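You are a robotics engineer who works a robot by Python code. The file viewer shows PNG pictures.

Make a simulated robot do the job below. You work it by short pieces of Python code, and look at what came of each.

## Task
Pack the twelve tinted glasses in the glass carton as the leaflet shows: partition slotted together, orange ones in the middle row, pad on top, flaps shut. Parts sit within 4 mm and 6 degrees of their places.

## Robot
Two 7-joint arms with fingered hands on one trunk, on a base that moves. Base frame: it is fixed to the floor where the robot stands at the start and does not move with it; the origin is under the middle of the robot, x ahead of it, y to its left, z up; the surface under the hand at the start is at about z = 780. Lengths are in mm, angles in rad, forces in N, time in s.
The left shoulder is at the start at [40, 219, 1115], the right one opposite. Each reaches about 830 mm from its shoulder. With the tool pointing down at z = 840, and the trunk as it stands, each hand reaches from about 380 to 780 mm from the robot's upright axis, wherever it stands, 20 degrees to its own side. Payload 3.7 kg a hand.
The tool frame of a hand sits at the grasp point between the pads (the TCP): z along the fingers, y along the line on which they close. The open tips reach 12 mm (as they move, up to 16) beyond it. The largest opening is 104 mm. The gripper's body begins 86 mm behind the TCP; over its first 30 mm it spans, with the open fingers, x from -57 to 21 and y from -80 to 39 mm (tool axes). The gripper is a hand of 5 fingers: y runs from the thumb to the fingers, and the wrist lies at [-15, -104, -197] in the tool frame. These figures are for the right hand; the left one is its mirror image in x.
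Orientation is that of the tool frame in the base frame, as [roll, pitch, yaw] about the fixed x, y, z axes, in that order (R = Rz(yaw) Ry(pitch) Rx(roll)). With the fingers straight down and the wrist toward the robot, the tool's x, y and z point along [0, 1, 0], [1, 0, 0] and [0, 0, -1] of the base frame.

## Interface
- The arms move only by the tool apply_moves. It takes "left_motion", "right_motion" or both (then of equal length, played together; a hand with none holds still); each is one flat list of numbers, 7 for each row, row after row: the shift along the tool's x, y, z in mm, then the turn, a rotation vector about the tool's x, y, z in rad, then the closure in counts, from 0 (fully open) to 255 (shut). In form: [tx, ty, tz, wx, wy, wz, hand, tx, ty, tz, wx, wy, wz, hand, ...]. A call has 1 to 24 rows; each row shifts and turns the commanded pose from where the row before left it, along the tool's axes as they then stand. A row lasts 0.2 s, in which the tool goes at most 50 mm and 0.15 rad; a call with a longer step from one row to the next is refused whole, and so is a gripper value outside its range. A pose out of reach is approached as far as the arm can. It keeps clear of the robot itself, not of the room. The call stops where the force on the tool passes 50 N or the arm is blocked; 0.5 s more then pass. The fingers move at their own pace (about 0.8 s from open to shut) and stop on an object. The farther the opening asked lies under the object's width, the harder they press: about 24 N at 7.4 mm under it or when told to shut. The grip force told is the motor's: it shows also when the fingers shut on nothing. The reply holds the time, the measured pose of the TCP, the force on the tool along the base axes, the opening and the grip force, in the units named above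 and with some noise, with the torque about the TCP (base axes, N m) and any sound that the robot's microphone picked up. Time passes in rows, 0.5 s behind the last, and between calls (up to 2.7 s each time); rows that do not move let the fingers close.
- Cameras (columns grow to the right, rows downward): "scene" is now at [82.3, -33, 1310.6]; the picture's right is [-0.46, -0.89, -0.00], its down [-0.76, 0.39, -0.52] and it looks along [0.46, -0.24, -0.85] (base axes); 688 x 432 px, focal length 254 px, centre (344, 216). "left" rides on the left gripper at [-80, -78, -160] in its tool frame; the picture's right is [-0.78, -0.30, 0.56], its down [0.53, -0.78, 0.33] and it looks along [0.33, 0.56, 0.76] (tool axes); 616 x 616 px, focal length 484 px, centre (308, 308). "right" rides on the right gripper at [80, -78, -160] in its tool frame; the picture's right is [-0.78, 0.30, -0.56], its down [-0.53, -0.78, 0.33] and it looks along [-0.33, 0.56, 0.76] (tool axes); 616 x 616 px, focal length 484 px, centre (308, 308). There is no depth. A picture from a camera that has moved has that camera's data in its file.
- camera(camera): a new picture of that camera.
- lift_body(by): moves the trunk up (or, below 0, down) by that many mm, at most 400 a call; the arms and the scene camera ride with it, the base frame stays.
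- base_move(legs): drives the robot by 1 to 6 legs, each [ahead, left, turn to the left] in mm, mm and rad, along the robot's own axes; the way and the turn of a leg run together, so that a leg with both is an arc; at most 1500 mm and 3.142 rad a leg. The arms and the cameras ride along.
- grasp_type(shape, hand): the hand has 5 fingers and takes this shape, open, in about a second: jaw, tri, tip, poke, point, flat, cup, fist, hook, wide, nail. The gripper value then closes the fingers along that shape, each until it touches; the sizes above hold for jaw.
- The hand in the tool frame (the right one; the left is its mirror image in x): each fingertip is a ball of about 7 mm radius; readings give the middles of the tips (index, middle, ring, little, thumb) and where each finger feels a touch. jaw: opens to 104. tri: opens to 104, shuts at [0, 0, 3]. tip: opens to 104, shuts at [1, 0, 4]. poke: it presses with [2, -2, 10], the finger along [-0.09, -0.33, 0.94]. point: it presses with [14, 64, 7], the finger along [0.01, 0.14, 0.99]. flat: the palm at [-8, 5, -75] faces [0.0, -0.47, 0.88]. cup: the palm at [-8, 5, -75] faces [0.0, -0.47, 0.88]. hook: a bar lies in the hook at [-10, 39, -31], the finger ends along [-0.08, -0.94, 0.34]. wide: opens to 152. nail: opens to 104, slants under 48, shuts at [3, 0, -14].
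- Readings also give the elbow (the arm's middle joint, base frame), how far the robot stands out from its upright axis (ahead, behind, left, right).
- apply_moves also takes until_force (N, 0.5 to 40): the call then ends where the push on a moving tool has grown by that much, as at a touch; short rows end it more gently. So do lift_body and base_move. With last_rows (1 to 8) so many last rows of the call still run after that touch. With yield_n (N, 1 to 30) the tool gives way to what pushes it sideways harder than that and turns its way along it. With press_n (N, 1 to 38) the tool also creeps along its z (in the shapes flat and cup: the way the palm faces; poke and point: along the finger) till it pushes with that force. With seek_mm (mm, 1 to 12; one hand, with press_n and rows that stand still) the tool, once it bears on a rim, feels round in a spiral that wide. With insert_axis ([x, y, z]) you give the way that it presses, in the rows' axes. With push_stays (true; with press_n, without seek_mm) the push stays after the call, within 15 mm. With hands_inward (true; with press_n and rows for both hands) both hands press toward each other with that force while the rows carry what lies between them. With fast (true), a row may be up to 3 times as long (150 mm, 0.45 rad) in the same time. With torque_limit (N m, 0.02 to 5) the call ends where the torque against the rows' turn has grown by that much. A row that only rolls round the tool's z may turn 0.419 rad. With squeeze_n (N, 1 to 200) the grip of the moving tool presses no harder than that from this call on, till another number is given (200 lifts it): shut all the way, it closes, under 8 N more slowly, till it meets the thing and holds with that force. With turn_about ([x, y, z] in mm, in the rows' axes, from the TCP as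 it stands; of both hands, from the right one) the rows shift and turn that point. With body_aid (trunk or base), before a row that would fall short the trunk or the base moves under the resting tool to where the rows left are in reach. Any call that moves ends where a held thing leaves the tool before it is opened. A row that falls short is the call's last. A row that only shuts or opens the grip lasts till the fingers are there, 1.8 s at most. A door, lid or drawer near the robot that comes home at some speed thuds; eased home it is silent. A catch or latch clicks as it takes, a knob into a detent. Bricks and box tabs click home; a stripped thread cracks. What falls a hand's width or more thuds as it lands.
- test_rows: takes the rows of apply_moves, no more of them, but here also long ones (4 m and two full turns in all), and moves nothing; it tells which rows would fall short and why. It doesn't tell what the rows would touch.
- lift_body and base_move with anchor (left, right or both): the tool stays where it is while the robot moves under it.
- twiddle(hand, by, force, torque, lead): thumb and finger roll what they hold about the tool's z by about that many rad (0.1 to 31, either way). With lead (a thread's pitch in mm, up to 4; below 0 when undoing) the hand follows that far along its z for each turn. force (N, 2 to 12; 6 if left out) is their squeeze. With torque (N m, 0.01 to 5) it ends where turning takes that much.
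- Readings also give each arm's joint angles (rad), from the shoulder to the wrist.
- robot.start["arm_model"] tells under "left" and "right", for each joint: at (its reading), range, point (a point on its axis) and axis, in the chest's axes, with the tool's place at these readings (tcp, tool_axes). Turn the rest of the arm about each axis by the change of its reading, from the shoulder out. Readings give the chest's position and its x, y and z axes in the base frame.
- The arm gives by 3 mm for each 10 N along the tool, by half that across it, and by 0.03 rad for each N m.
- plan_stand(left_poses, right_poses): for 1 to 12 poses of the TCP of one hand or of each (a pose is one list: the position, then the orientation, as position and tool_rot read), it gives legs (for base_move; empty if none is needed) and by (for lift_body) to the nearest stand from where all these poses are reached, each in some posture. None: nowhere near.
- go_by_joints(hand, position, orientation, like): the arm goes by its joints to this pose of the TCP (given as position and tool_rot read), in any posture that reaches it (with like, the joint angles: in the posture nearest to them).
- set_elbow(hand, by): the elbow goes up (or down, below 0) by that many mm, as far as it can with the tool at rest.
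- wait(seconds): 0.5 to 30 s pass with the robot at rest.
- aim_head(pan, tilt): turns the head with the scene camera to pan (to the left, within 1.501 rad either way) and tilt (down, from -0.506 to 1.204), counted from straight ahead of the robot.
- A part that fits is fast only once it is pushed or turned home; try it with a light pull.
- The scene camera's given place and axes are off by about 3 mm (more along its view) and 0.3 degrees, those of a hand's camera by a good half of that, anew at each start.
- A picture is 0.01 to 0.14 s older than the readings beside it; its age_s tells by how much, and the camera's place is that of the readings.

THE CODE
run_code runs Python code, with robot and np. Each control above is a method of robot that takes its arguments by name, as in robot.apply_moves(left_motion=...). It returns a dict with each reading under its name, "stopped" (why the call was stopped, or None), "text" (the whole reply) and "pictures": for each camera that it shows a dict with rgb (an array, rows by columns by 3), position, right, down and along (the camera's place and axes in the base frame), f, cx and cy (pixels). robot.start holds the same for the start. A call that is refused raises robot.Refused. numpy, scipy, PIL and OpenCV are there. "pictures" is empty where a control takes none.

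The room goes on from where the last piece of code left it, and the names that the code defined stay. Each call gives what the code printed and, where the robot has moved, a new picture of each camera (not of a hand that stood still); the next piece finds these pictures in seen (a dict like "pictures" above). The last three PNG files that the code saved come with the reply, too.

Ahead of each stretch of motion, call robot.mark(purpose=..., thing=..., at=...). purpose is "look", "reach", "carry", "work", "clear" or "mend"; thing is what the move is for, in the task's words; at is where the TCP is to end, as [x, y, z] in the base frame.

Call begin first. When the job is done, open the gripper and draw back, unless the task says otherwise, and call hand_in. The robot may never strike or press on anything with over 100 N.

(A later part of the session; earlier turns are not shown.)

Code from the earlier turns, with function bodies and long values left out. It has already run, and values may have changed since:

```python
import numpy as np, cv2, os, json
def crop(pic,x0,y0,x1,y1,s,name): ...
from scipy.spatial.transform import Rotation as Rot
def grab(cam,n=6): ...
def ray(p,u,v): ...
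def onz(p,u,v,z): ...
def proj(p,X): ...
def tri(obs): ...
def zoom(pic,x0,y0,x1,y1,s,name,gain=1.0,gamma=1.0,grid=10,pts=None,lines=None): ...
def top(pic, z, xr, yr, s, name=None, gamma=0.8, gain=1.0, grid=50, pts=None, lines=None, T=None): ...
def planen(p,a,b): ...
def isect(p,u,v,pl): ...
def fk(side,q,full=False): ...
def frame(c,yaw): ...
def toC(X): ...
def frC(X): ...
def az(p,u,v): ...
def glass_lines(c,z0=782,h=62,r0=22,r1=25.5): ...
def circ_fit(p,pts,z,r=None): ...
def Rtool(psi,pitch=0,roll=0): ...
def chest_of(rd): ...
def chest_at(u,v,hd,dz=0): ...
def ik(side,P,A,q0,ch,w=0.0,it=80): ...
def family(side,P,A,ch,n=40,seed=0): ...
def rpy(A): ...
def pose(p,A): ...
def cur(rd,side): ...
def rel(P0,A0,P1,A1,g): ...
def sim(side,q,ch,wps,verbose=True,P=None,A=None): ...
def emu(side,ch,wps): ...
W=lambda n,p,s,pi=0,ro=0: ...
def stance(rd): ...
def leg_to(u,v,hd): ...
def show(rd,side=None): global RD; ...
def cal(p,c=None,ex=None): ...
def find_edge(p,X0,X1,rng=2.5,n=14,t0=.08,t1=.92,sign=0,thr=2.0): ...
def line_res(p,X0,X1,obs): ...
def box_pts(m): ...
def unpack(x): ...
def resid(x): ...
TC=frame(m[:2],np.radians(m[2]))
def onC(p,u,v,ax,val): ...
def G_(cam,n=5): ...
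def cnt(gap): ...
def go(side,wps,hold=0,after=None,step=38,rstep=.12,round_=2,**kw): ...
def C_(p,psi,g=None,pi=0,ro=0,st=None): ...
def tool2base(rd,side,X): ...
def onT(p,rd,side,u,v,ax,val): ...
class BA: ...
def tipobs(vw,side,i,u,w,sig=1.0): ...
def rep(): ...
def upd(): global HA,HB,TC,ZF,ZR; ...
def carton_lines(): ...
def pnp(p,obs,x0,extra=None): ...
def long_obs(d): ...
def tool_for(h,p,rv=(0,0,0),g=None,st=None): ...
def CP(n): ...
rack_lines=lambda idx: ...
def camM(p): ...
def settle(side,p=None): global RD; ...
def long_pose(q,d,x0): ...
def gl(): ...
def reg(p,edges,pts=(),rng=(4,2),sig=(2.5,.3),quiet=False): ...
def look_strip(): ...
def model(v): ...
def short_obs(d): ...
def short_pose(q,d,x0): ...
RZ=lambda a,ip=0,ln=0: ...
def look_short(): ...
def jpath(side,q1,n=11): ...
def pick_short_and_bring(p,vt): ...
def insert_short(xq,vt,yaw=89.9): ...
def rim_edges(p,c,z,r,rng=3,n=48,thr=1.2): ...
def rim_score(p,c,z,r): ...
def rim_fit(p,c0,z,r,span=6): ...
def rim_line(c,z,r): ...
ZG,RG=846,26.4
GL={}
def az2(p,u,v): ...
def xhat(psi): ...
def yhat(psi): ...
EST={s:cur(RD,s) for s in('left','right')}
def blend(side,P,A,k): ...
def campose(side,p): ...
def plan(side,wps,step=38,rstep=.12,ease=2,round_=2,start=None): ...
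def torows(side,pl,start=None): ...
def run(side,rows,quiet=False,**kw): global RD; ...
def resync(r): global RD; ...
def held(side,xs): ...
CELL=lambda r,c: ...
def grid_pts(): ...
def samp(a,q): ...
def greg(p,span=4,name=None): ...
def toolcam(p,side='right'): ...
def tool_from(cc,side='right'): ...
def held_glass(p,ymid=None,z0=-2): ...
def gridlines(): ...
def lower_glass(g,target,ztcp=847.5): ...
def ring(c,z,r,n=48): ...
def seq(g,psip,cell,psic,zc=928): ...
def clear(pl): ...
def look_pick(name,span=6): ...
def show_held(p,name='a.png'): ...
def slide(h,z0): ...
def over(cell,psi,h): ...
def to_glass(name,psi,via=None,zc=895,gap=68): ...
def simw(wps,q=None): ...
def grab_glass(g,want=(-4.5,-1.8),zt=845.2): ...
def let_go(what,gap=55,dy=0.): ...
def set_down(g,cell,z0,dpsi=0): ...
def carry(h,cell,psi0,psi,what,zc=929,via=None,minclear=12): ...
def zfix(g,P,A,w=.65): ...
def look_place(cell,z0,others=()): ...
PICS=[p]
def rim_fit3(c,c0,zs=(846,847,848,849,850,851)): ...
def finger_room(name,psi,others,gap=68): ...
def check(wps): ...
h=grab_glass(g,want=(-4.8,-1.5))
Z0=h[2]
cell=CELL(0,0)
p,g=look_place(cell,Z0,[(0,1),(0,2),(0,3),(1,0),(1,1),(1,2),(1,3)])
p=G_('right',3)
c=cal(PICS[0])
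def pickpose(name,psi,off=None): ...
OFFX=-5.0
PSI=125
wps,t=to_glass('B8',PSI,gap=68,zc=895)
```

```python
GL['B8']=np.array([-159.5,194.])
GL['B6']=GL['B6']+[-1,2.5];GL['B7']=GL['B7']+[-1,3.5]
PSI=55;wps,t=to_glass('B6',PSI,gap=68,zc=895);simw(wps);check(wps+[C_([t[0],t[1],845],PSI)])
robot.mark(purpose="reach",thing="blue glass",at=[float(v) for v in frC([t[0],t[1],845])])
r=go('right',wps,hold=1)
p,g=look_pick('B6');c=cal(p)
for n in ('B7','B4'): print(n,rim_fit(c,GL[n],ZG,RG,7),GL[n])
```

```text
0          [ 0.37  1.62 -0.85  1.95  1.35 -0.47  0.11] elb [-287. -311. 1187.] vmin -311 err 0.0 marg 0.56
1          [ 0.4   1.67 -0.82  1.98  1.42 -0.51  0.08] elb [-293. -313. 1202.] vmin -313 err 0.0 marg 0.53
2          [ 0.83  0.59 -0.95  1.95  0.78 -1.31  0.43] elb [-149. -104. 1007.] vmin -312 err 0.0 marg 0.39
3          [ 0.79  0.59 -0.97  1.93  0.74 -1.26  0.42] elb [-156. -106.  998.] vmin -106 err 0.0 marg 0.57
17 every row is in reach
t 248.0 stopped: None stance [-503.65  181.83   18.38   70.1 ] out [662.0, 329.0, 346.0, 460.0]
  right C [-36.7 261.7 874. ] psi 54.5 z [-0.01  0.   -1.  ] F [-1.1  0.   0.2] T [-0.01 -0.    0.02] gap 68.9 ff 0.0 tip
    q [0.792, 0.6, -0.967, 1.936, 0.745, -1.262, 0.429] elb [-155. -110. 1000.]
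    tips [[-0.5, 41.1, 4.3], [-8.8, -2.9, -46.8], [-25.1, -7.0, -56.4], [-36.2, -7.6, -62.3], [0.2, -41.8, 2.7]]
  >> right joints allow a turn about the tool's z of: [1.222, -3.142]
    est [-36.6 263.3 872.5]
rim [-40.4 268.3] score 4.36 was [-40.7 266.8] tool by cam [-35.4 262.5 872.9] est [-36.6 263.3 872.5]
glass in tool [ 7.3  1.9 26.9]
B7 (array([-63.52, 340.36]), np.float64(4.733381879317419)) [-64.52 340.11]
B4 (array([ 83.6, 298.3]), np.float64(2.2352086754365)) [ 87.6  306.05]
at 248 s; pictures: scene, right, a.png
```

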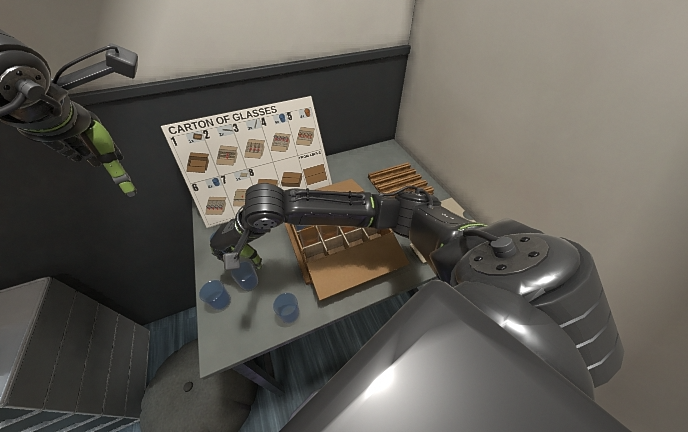

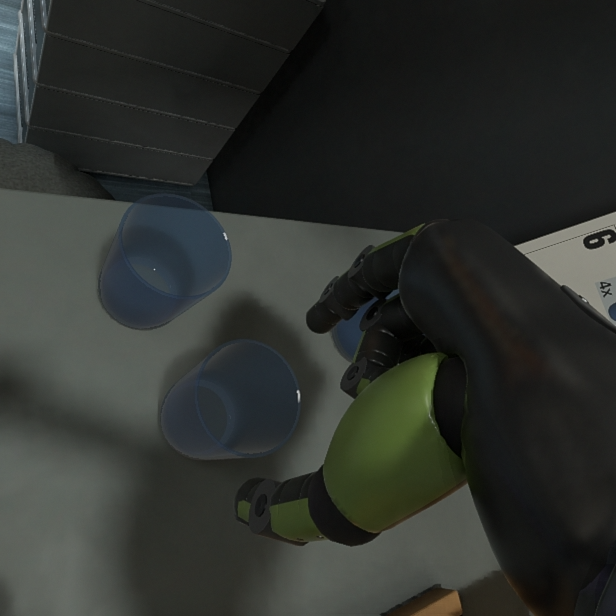

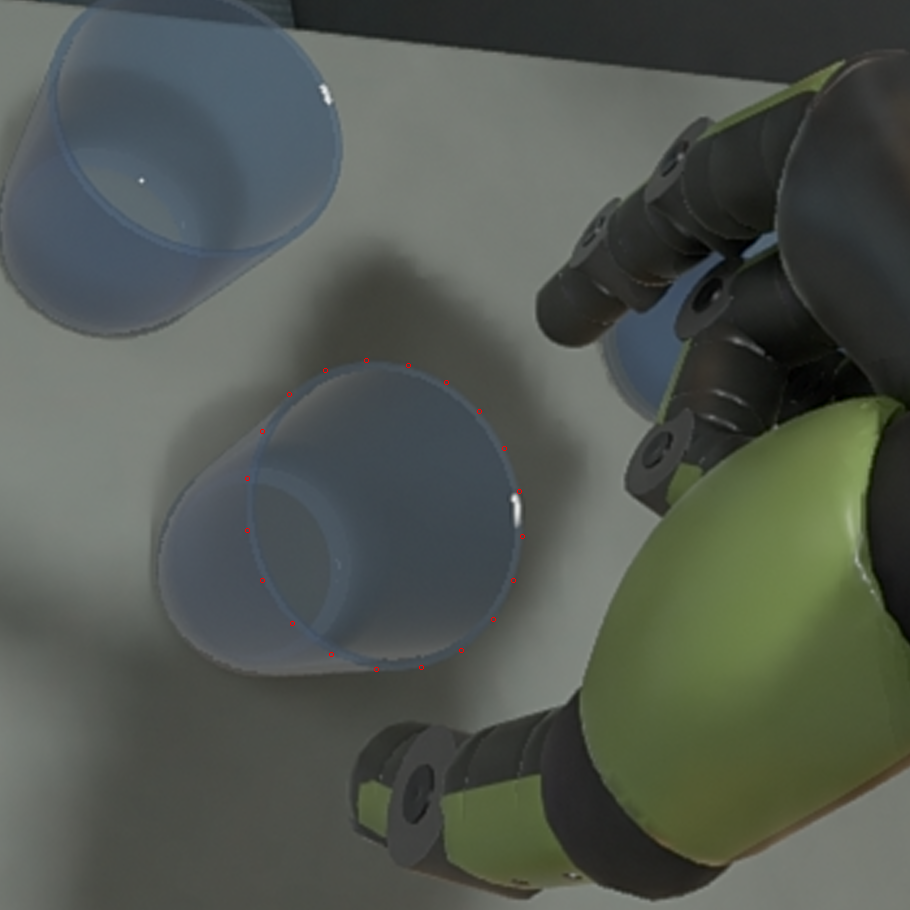

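```python
GL['B7']=np.array([-63.5,340.4])
HX=5.
def held_glass(p,ymid=None,z0=-2):
    t=toolcam(p);a=cv2.GaussianBlur(np.asarray(p['rgb'],np.float32),(0,0),0.9);gx=cv2.Sobel(a,-1,1,0)/8;gy=cv2.Sobel(a,-1,0,1)/8
    th=np.linspace(0,2*np.pi,120,endpoint=False)
    def ring(c,r): return proj(t,np.stack([c[0]+r*np.cos(th),c[1]+r*np.sin(th),np.full_like(th,c[2])],1))
    q=ring((HX,-2,z0),RG);ok=(q[:,1]<445)&(q[:,0]<350)&~((q[:,0]>295)&(q[:,0]<328)&(q[:,1]<360))&~((q[:,0]>325)&(q[:,1]>385))
    def sc(c):
        q=ring(c,RG);d=np.roll(q,-1,0)-np.roll(q,1,0);d/=np.linalg.norm(d,axis=1)[:,None]
        return np.minimum(np.linalg.norm(-samp(gx,q)*d[:,1:2]+samp(gy,q)*d[:,0:1],axis=1),5)[ok].mean()
    b=max((sc((x,y,z0)),x,y) for x in np.arange(HX-8,HX+8,.4) for y in np.arange(-7,4,.4))
    return np.array([b[1],b[2],z0]),b[0]
def grab_glass(g,want=(-4.5,-1.8),zt=845.2):
    P,A=EST['right'];d=A@np.array([g[0]-want[0],g[1]-want[1],0]);dz=P[2]-zt
    r=go('right',[(P+d+[0,0,-10],A,None,8),(P+d+[0,0,-dz],A,None,9)],round_=1,quiet=True)
    z1=r['right_position'][2]
    print('down',toC(r['right_position']).round(1),r['right_ft_force'],r.get('right_touch'))
    if r['stopped'] or np.linalg.norm(r['right_ft_force'])>3.5: show(r,'right');raise RuntimeError('touch on the way down')
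    r=run('right',[[0,0,0,0,0,0,255.]],squeeze_n=8,quiet=True)
    print('shut',r['right_finger_gap'],r['right_finger_force'],r['right_fingertips'][0],r['right_fingertips'][4],r.get('right_touch'),r.get('right_mean force'))
    if not 40<r['right_finger_gap']<49: raise RuntimeError('odd gap')
    z0=np.mean([z1,r['right_position'][2],zt,zt])-ZG
    p=G_('right',3);h,s=held_glass(p);h=slide(h,z0);print('z0 %.1f held'%z0,h.round(1),'%.1f'%s)
    if s<2.5 or abs(h[1]+2)>3 or abs(h[0]-want[0])>4.5: show_held(p);raise RuntimeError('odd hold')
    return h
h=grab_glass(g,want=(5.2,-1.5));Z0=h[2]
cell=CELL(-1,3)
r=carry(h,cell,PSI,45,'blue glass to the near row',zc=927)
p,g=look_place(cell,Z0,[(0,2),(0,3),(1,2)]);PICS.append(p)
```

```text
down [-34.6 269.  846.7] [-0.6, -0.3, -0.2] None
shut 44.6 8.1 [0.5, 28.3, 4.0] [-0.3, -33.3, 3.2] [[1.7, 24.3, 3.6], None, None, None, [1.5, -27.3, 3.1]] [0.13, -0.1, -0.15]
z0 -0.0 held [ 5.3 -3.3 -0. ] 4.5
leaflet 206 backwall 382 rightwall 369
0          [ 0.81  0.59 -0.96  1.93  0.76 -1.28  0.43] elb [-152. -101. 1005.] vmin -102 err 0.0 marg 0.58
1          [ 0.88  0.6  -0.92  1.98  0.83 -1.37  0.45] elb [-141. -101. 1020.] vmin -101 err 0.0 marg 0.53
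2          [ 0.62  1.15 -0.71  2.27  0.98 -1.17  0.5 ] elb [-219. -252. 1077.] vmin -252 err 0.0 marg 0.24
3          [ 0.56  1.21 -0.7   2.27  0.99 -1.1   0.49] elb [-231. -265. 1088.] vmin -265 err 0.0 marg 0.24
t 253.7 stopped: None stance [-504.15  181.15   18.37   69.5 ] out [662.0, 329.0, 345.0, 588.0]
  right C [-51.8  86.6 919.7] psi 45.1 z [ 0.  0. -1.] F [ 0.9  0.1 -1.2] T [ 0.02  0.   -0.02] gap 44.9 ff 8.0 tip
    q [0.557, 1.204, -0.679, 2.283, 0.986, -1.121, 0.489] elb [-233. -266. 1087.]
    tips [[0.5, 28.3, 4.0], [-8.1, -1.8, -57.7], [-25.2, -4.7, -66.2], [-36.9, -4.9, -71.3], [-0.2, -32.6, 3.3]]
  >> left_mean force: [0.15, 0.11, -0.16]
  >> right_mean force: [-0.45, 0.22, -0.49]
  >> right_touch: [[1.7, 24.4, 4.3], -, -, -, [0.7, -27.5, 2.5]]
  >> right joints allow a turn about the tool's z of: [2.094, -3.665]
    est [-50.7  86.6 919.2]
greg n 96 score 0.33 e [ 0.77 -0.25 -2.03 -0.   -0.   -0.  ]
tool by grid [-50.7  86.5 916.5] est [-50.7  86.6 919.2] held [ 5.3 -3.7 -0. ] glass [-57.1  87.6 916.5] -> [-58.   87.6 918.5] cell [-58.65  88.35] tilt [-0.  0. -1.]
   (0, 2) [ 2.8 -4.2] 2.2
   (0, 3) [ 0.2 -3.5] 3.2
   (1, 2) [2.8 5.5] 0.7
at 254 s; pictures: scene, right, a.png
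```

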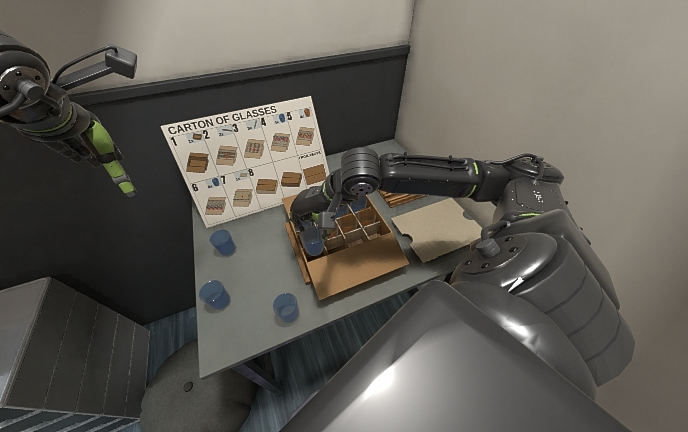

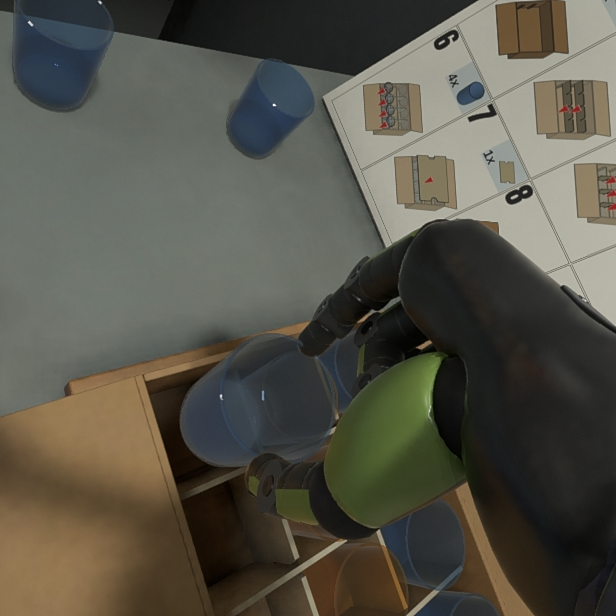

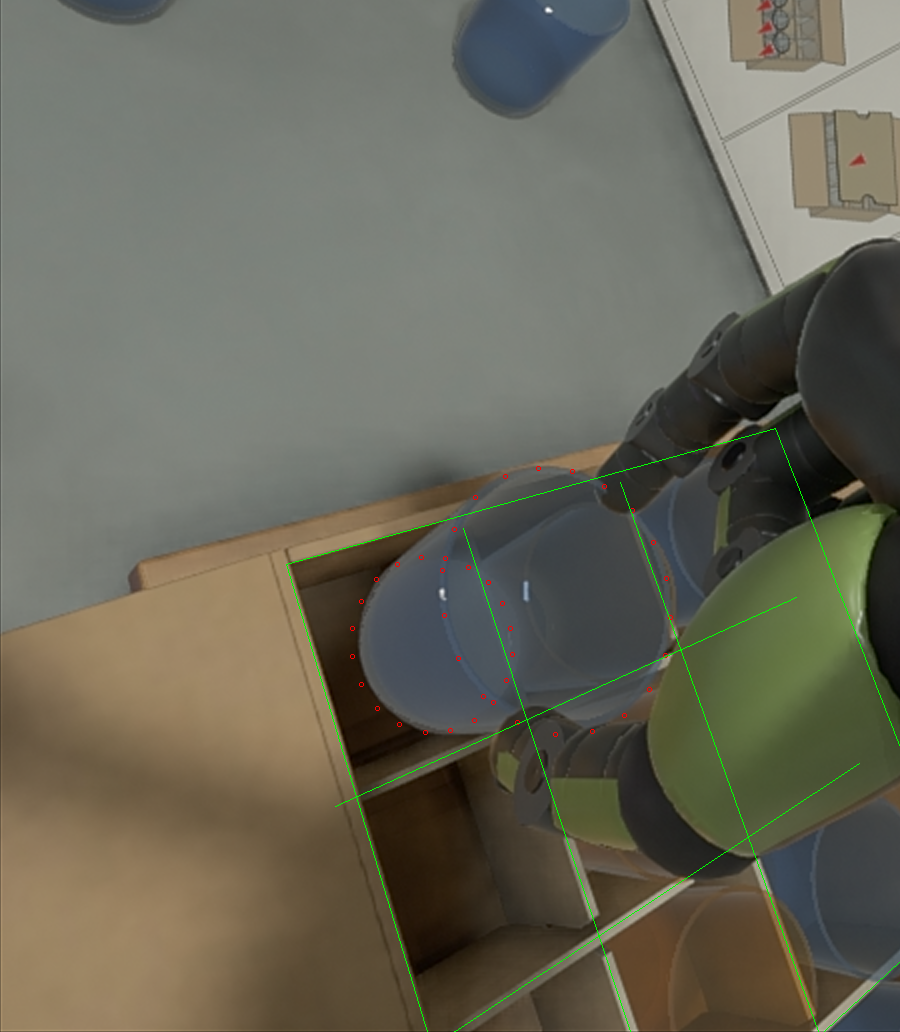

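```python
g=np.array([-57.6,87.6,918])
r=set_down(g,cell+[0.1,-.3],Z0)
p=G_('right',3);PICS.append(p);zoom(p,100,220,420,540,2.5,'b.png',gamma=.7,grid=0)
```

```text
mid [-50.3  87.5 863.3] [-0.3, -0.3, -0.2]
t 256.9 stopped: stopped in row 5 (right hand): the force on the tool changed by as much as was asked; the commanded pose now lies on the row's line, as far along as the tool got stance [-504.58  181.99   18.37   69.1 ] out [662.0, 330.0, 345.0, 582.0]
  right C [-49.1  87.3 851.4] psi 45.1 z [-0.  0. -1.] F [0.7 1.  0.9] T [0.01 0.03 0.  ] gap 44.7 ff 8.0 tip
    q [0.442, 1.162, -0.777, 2.196, 0.812, -0.969, 0.494] elb [-241. -264. 1063.]
    tips [[0.5, 28.3, 4.0], [-8.1, -1.8, -57.7], [-25.2, -4.7, -66.2], [-36.9, -4.9, -71.3], [-0.2, -32.6, 3.3]]
  >> right_touch: [[2.6, 23.7, 3.5], -, -, -, [0.7, -27.5, 3.4]]
  >> right joints allow a turn about the tool's z of: [1.222, -3.665]
  >> stopped in row 5 (right hand): the force on the tool changed by as much as was asked; the commanded pose now lies on the row's line, as far along as the tool got
    est [-49.1  87.3 851.4]
low [-49.1  87.3 851.4] aim z 848.2 [0.7 1.  0.9] [[2.6, 23.7, 3.5], None, None, None, [0.7, -27.5, 3.4]] stopped in row 5 (right hand): the force on the tool changed by as much as was asked; the commanded pose now lies on the row's line, as far along as the tool got
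Traceback (most recent call last):
  File "code122", line 2, in <module>
    r=set_down(g,cell+[0.1,-.3],Z0)
  File "code104", line 10, in set_down
    if r['right_position'][2]>zt+3.2: raise RuntimeError('stopped high')
                                      ^^^^^^^^^^^^^^^^^^^^^^^^^^^^^^^^^^
RuntimeError: stopped high
at 257 s; pictures: scene, right
```

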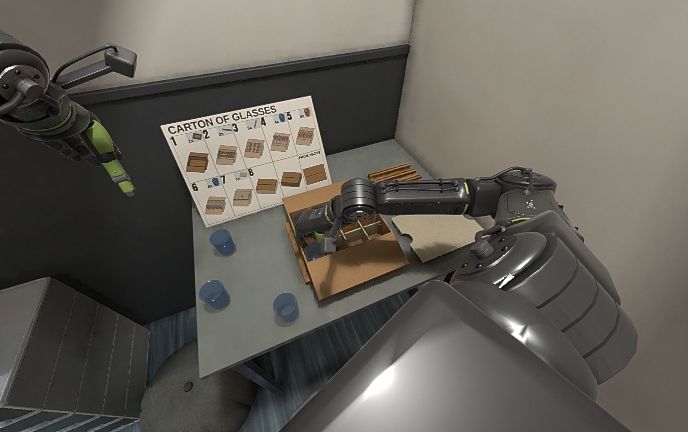

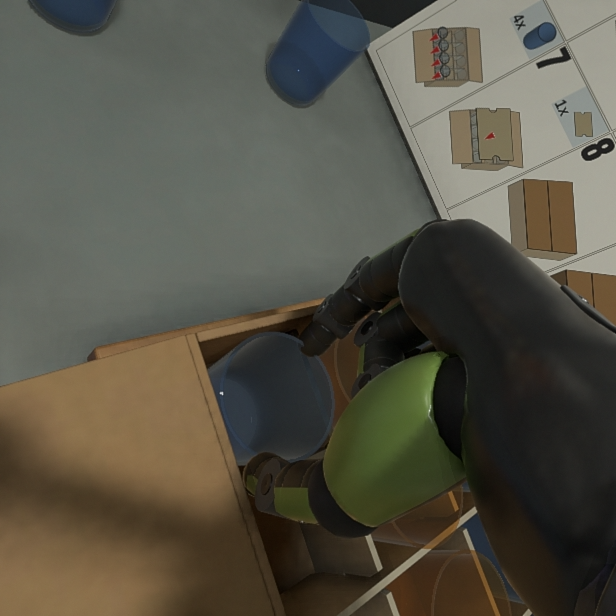

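```python
p0=G_('right',3)
r=let_go('blue glass in the near row',53)
p=G_('right',3);PICS.append(p);zoom(p0,150,280,400,530,3.2,'a.png',gamma=.65,grid=0);zoom(p,150,280,400,530,3.2,'b.png',gamma=.65,grid=0)
print(toC(r['right_position']),held_glass(p0),held_glass(p))
```

```text
open 51.4 [0.1, 30.4, 4.0] [-0.5, -36.3, 2.6] [[5.4, 38.5, -2.9], None, None, None, [5.8, -44.2, -1.8]] [-1.0, -2.7, 1.7]
[-50.37  86.94 851.  ] (array([ 6.6, -3.8, -2. ]), np.float64(4.655592898204472)) (array([ 7.4, -3. , -2. ]), np.float64(4.658202426106596))
at 258 s; pictures: scene, right, a.png, b.png
```

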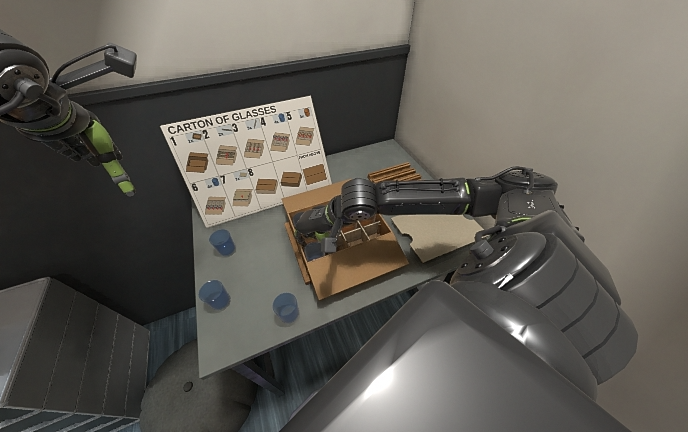

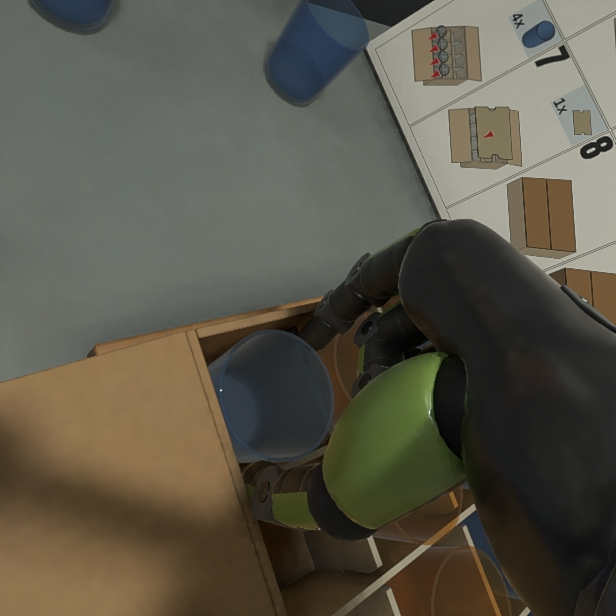

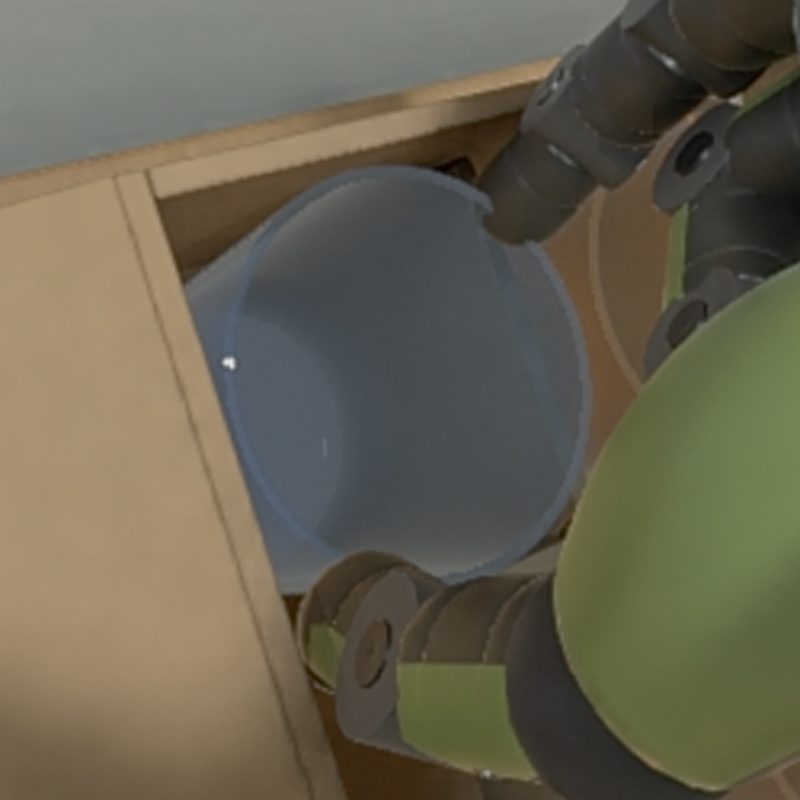

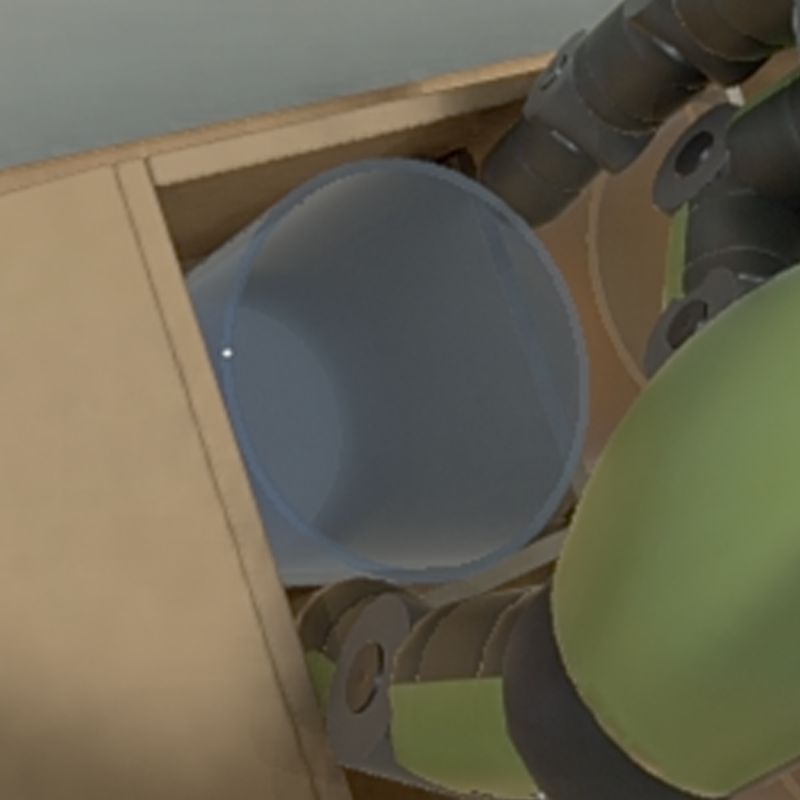

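```python
P,A=EST['right'];EST['right']=(P,A)
PSI=112;wps,t=to_glass('B8',PSI,gap=68,zc=893)
d=TC[:3,:3]@np.array([0.3,-1.0,0]);wps[0]=(wps[0][0]+d,)+wps[0][1:];wps[1]=(wps[1][0]+d,)+wps[1][1:]
simw(wps);check(wps+[C_([t[0],t[1],845],PSI)])
robot.mark(purpose="reach",thing="blue glass",at=[float(v) for v in frC([t[0],t[1],845])])
r=go('right',wps,hold=1)
p,g=look_pick('B8')
c=cal(PICS[-3]);print('B4',rim_fit(c,GL['B4'],ZG,RG,7),GL['B4'])
```

```text
0          [ 0.46  1.17 -0.77  2.2   0.84 -0.98  0.48] elb [-240. -262. 1068.] vmin -262 err 0.0 marg 0.32
1          [ 0.51  1.19 -0.74  2.23  0.91 -1.03  0.48] elb [-236. -264. 1077.] vmin -264 err 0.0 marg 0.28
2          [ 0.78  0.84 -0.95  2.12  1.47 -1.25 -0.58] elb [-171. -174. 1032.] vmin -262 err 0.0 marg 0.28
3          [ 0.74  0.84 -0.97  2.1   1.44 -1.22 -0.62] elb [-177. -176. 1025.] vmin -176 err 0.0 marg 0.40
17 every row is in reach
t 261.8 stopped: None stance [-504.41  180.9    18.38   69.3 ] out [662.0, 330.0, 345.0, 519.0]
  right C [-155.8  195.1  871. ] psi 111.8 z [-0. -0. -1.] F [-0.1 -0.6  0.5] T [-0.01 -0.   -0.03] gap 69.5 ff 0.1 tip
    q [0.733, 0.836, -0.965, 2.11, 1.433, -1.222, -0.606] elb [-179. -177. 1022.]
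    tips [[-0.4, 41.3, 3.6], [-8.0, -3.4, -46.6], [-24.8, -7.0, -55.4], [-35.8, -8.5, -61.3], [0.0, -41.1, 3.0]]
  >> right joints allow a turn about the tool's z of: [1.745, -3.142]
    est [-155.1  195.7  871.8]
rim [-160.5  192.5] score 4.58 was [-159.5  194. ] tool by cam [-156.   194.8  871.1] est [-155.1  195.7  871.8]
glass in tool [ 5.  -0.5 25.1]
B4 (array([ 94.85, 313.3 ]), np.float64(0.0)) [ 87.6  306.05]
at 262 s; pictures: scene, right, a.png
```

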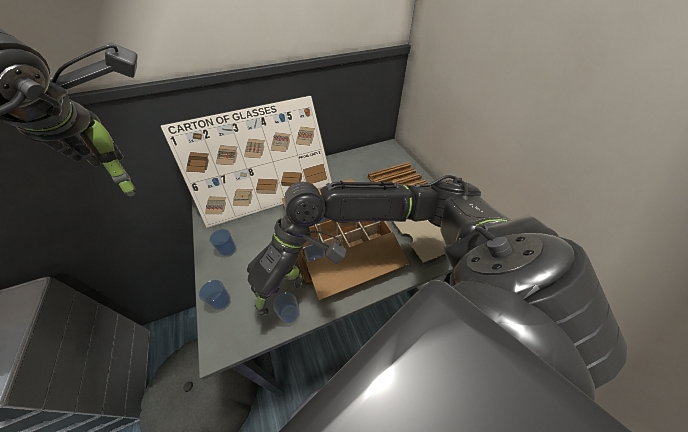

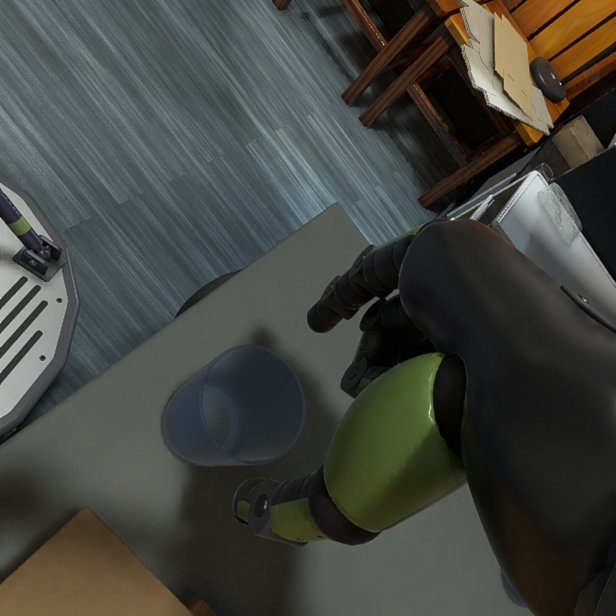

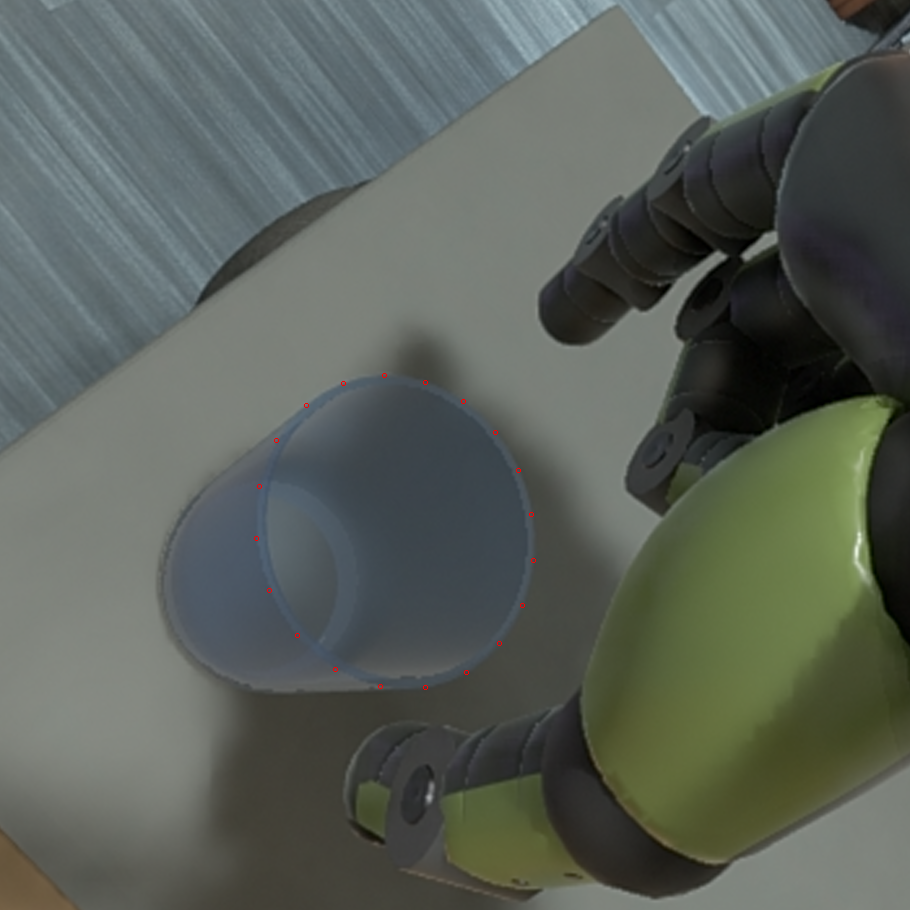

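```python
h=grab_glass(g,want=(5.8,-1.5));Z0=h[2]
cell=CELL(-1,0);OFF=np.array([1.5,-.3])
r=carry(h,cell,PSI,135,'blue glass to the near row',zc=928)
p,g=look_place(cell,Z0,[(-1,3),(0,1),(0,2),(0,3),(1,1),(1,2),(1,3)]);PICS.append(p)
```

```text
down [-156.3  196.6  844.1] [0.4, -0.3, 0.0] None
shut 43.4 8.3 [-0.2, 27.0, 4.1] [-0.6, -31.3, 3.4] [[1.0, 21.7, 3.1], None, None, None, [0.7, -26.9, 2.8]] [0.17, 0.1, 0.1]
z0 -1.3 held [ 6.3 -3.1 -1.3] 4.7
leaflet 208 backwall 318 rightwall 204
0          [ 0.76  0.83 -0.95  2.11  1.45 -1.25 -0.59] elb [-174. -174. 1027.] vmin -175 err 0.0 marg 0.40
1          [ 0.83  0.85 -0.9   2.15  1.54 -1.32 -0.55] elb [-164. -175. 1043.] vmin -175 err 0.0 marg 0.37
2          [ 0.72  1.3  -0.73  1.66  2.01 -1.71 -1.7 ] elb [-232. -276. 1120.] vmin -276 err 0.0 marg 0.30
3          [ 0.71  1.3  -0.73  1.6   2.   -1.72 -1.77] elb [-233. -277. 1119.] vmin -277 err 0.0 marg 0.28
t 268.4 stopped: None stance [-505.22  179.66   18.37   69.7 ] out [662.0, 329.0, 345.0, 588.0]
  right C [-54.6 -80.9 918.3] psi 135.1 z [ 0. -0. -1.] F [-0.2 -0.3  0. ] T [ 0.    0.   -0.01] gap 42.9 ff 8.0 tip
    q [0.71, 1.304, -0.728, 1.614, 1.997, -1.723, -1.765] elb [-235. -277. 1116.]
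    tips [[-0.2, 27.0, 4.1], [-8.4, -1.9, -58.4], [-25.0, -5.3, -64.8], [-37.3, -5.6, -70.1], [0.5, -32.1, 3.1]]
  >> left_mean force: [-0.18, 0.34, 0.26]
  >> right_mean force: [0.13, -0.42, -0.8]
  >> right_touch: [[0.8, 22.9, 3.3], -, -, -, [1.0, -26.8, 2.5]]
  >> right joints allow a turn about the tool's z of: [1.571, -1.571]
    est [-54.8 -81.3 918.8]
greg n 102 score 0.37 e [-2.97 -0.66  4.12 -0.02  0.03  0.16]
tool by grid [-57.1 -82.6 921.7] est [-54.8 -81.3 918.8] held [ 6.7 -3.1 -1.3] glass [-59.6 -89.5 923. ] -> [-59.6 -88.5 920.9] cell [-58.65 -87.75] tilt [ 0. -0. -1.]
   (-1, 3) [ 0.8 -5.5] 2.2
   (0, 1) [3.5 5.5] 2.5
   (0, 2) [5.5 5.5] 0.9
   (0, 3) [-3.2  3.2] 2.7
   (1, 1) [1.8 4.2] 3.1
   (1, 2) [3.  4.2] 4.7
   (1, 3) [-3.8 -3.5] 2.2
at 268 s; pictures: scene, right, a.png
```

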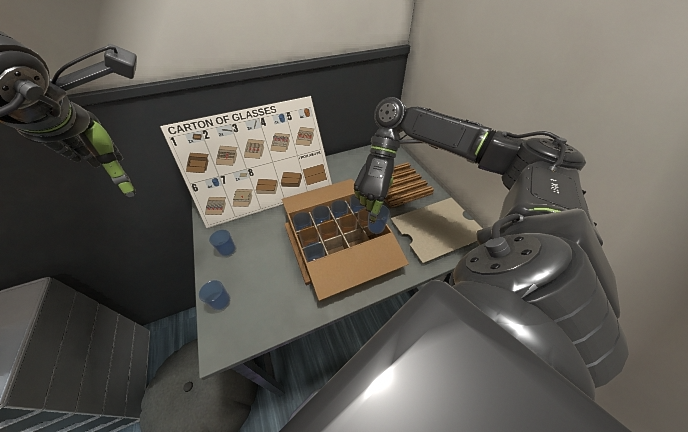

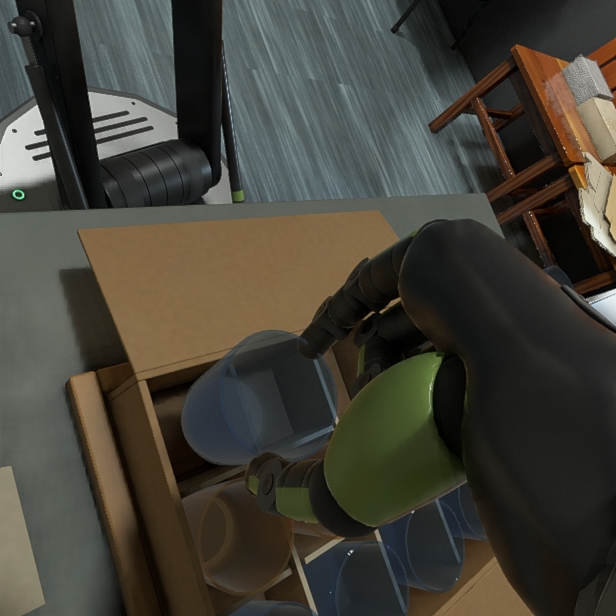

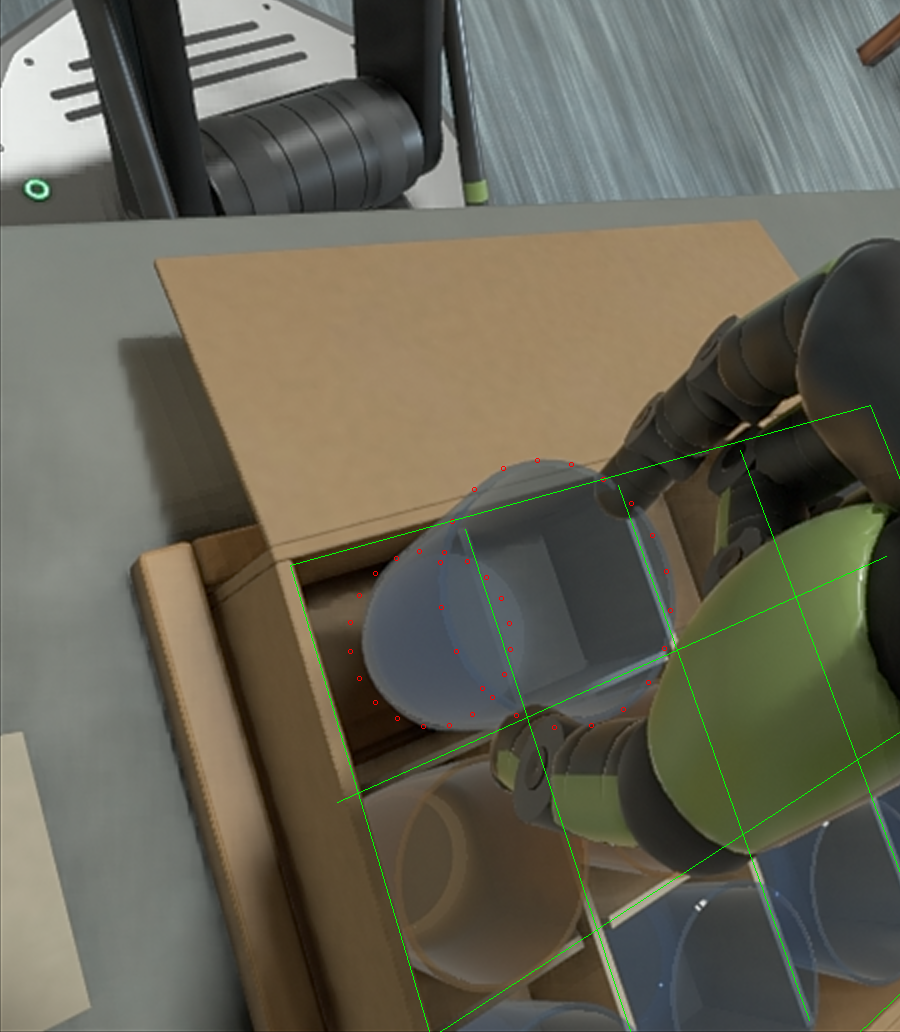

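```python
def held_tilt(p,h):
    t=toolcam(p);a=cv2.GaussianBlur(np.asarray(p['rgb'],np.float32),(0,0),0.9);gx=cv2.Sobel(a,-1,1,0)/8;gy=cv2.Sobel(a,-1,0,1)/8
    th=np.linspace(0,2*np.pi,90,endpoint=False)
    def ringb(an):
        R_=Rot.from_euler('y',an,degrees=True).as_matrix()
        return proj(t,h+np.stack([21.3*np.cos(th),21.3*np.sin(th),np.full_like(th,61.5)],1)@R_.T)
    q=ringb(0);ok=q[:,0]<q[:,0].min()+22
    def sc(an):
        q=ringb(an);d=np.roll(q,-1,0)-np.roll(q,1,0);d/=np.linalg.norm(d,axis=1)[:,None]
        return np.minimum(np.linalg.norm(-samp(gx,q)*d[:,1:2]+samp(gy,q)*d[:,0:1],axis=1),12)[ok].mean()
    s=[(sc(an),an) for an in np.arange(-9,9,.25)];return max(s)[::-1]
hh=slide(held_glass(p)[0],Z0);print(hh,held_tilt(p,hh))
for k in (-4,): 
    h2=slide(held_glass(PICS[k])[0],0);print(k,h2,held_tilt(PICS[k],h2))
```

```text
[ 6.67 -3.06 -1.28] (np.float64(-3.75), np.float64(6.788285328013844))
-4 [-4.05 -0.84  0.  ] (np.float64(8.5), np.float64(3.3227487884331115))
at 268 s; pictures: none, as the robot has not moved
```

```python
def set_down(g,cell,z0,dpsi=0,roll=0,tol=4.0):
    P,A=EST['right'];d=TC[:3,:3]@np.r_[cell-g[:2],0];z=P[2];zt=848.8+z0-0.6
    A1=Rot.from_euler('z',dpsi,degrees=True).as_matrix()@A@Rot.from_euler('y',roll,degrees=True).as_matrix()
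    r=go('right',[(P+d+[0,0,-10],A1,255,10),(P+d+[0,0,862-z],A1,255,18)],round_=1,quiet=True)
    print('mid',toC(r['right_position']).round(1),r['right_ft_force'])
    if np.linalg.norm(r['right_ft_force'])>3.5: show(r,'right');raise RuntimeError('touch')
    P,A=EST['right']
    r=go('right',[(P+[0,0,zt-P[2]],A,255,4)],round_=1,until_force=3.5,quiet=True)
    print('low',toC(r['right_position']).round(1),'aim z %.1f'%zt,(np.array(r['right_ft_force'])@TC[:3,:3]).round(1),r.get('right_touch'))
    if r['right_position'][2]>zt+tol: raise RuntimeError('stopped high')
    return r
r=set_down(np.array([-59.6,-88.2,921]),np.array([-58.7,-87.7]),Z0,roll=3.5)
p0=G_('right',3);zoom(p0,100,280,400,560,3,'a.png',gamma=.65,grid=0);print(held_glass(p0))
```

```text
mid [-54.  -81.5 861.8] [1.0, -0.6, -0.4]
t 271.7 stopped: stopped in row 5 (right hand): the force on the tool changed by as much as was asked; the commanded pose now lies on the row's line, as far along as the tool got stance [-505.47  179.92   18.37   69.7 ] out [662.0, 329.0, 345.0, 578.0]
  right C [-53.9 -81.2 848. ] psi 135.2 z [-0.04 -0.04 -1.  ] F [-0.2  0.6  1.7] T [-0.01  0.02 -0.01] gap 43.1 ff 7.7 tip
    q [0.639, 1.199, -0.784, 1.501, 1.887, -1.674, -1.831] elb [-226. -264. 1089.]
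    tips [[-0.2, 27.0, 4.1], [-8.4, -1.9, -58.4], [-25.0, -5.3, -64.8], [-37.3, -5.6, -70.1], [0.5, -32.1, 3.1]]
  >> right_touch: [[1.6, 23.2, 4.5], -, -, -, [1.7, -27.3, 3.0]]
  >> right joints allow a turn about the tool's z of: [1.396, -1.571]
  >> stopped in row 5 (right hand): the force on the tool changed by as much as was asked; the commanded pose now lies on the row's line, as far along as the tool got
    est [-53.9 -81.2 848. ]
low [-53.9 -81.2 848. ] aim z 846.9 [-0.2  0.6  1.7] [[1.6, 23.2, 4.5], None, None, None, [1.7, -27.3, 3.0]]
(array([ 7. , -2.6, -2. ]), np.float64(4.753633663436215))
at 272 s; pictures: scene, right, a.png
```

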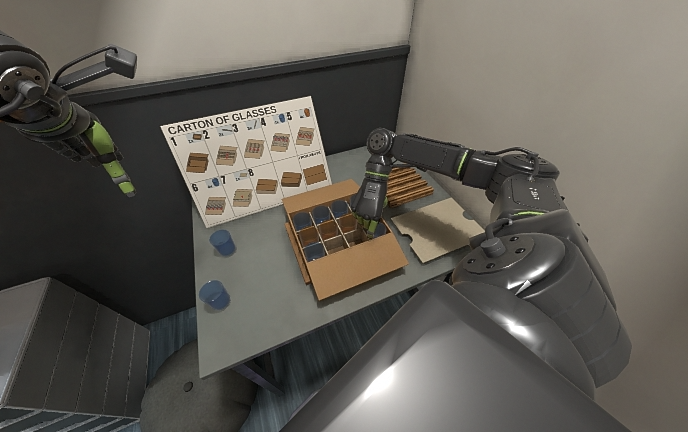

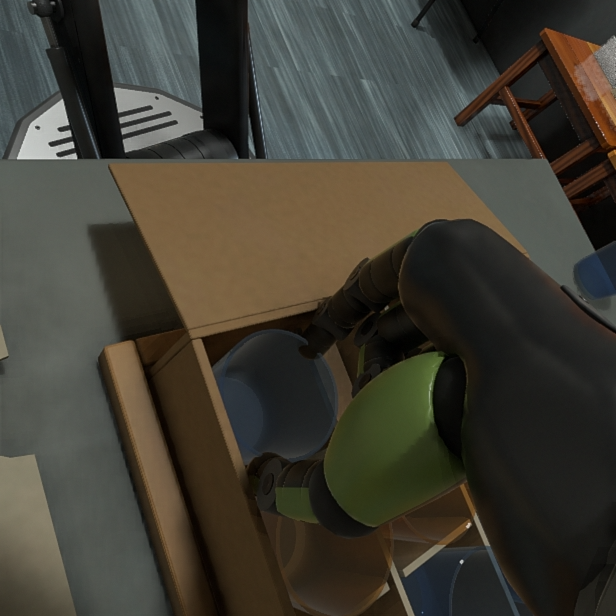

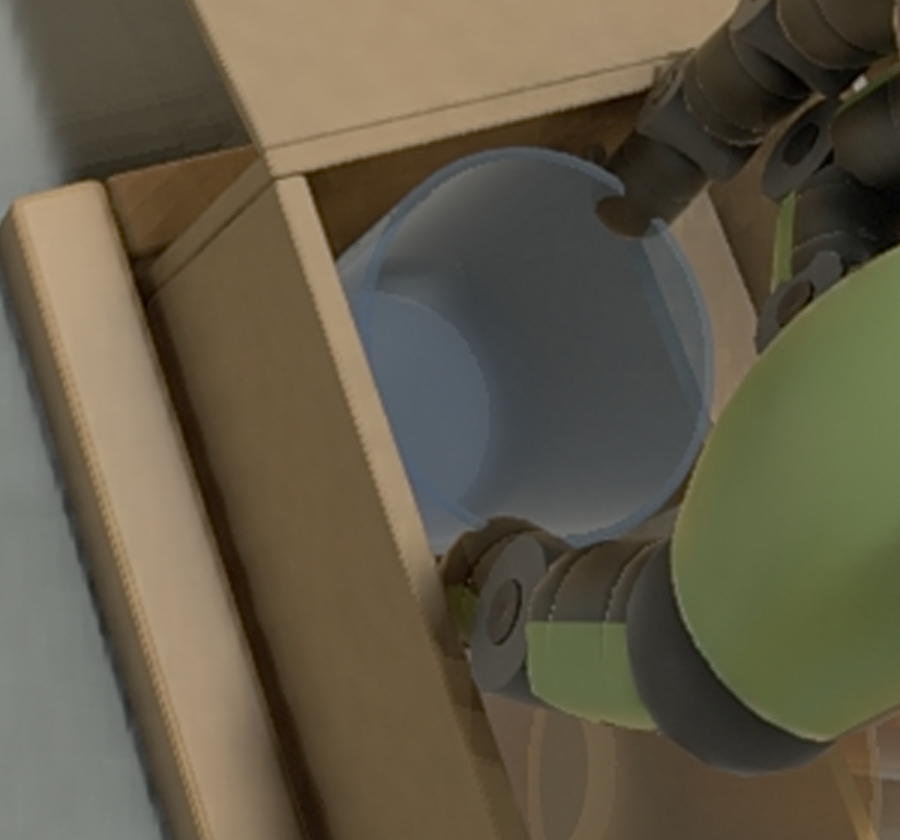

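```python
r=let_go('blue glass in the near row',53)
p=G_('right',3);PICS.append(p);zoom(p,100,280,400,560,2.6,'b.png',gamma=.65,grid=0)
f=np.array(r['right_ft_force'])
if np.linalg.norm(f)>5: raise RuntimeError('force')
print([ (i,rim_fit(cal(PICS[i]),GL['B4'],ZG,RG,7)) for i in (5,6)])
OFFX=-3.2
PSI=105;wps,t=to_glass('B4',PSI,gap=68,zc=895);print(clear(plan('right',wps)));simw(wps);check(wps+[C_([t[0],t[1],845],PSI)])
```

```text
open 51.8 [-0.4, 31.5, 3.8] [-0.8, -36.2, 3.0] [[3.6, 42.5, -5.1], None, None, None, [4.0, -44.8, -6.3]] [3.2, 1.9, 2.3]
[(5, (array([ 85.6, 304.8]), np.float64(3.2068570765808104))), (6, (array([ 83.35, 299.05]), np.float64(0.32144155874713587)))]
leaflet 112 backwall 225 rightwall 210
0          [ 0.65  1.2  -0.78  1.5   1.89 -1.69 -1.82] elb [-224. -262. 1091.] vmin -262 err 0.0 marg 0.31
1          [ 0.69  1.23 -0.76  1.54  1.92 -1.74 -1.78] elb [-224. -265. 1100.] vmin -265 err 0.0 marg 0.27
2          [ 1.21  0.21 -0.93  0.73  1.51 -1.37 -1.17] elb [-102.   33. 1083.] vmin -257 err 0.0 marg 0.28
3          [ 1.18  0.19 -0.94  0.68  1.51 -1.34 -1.22] elb [-105.   37. 1075.] vmin 35 err 0.0 marg 0.59
18 every row is in reach
at 273 s; pictures: scene, right, b.png
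```

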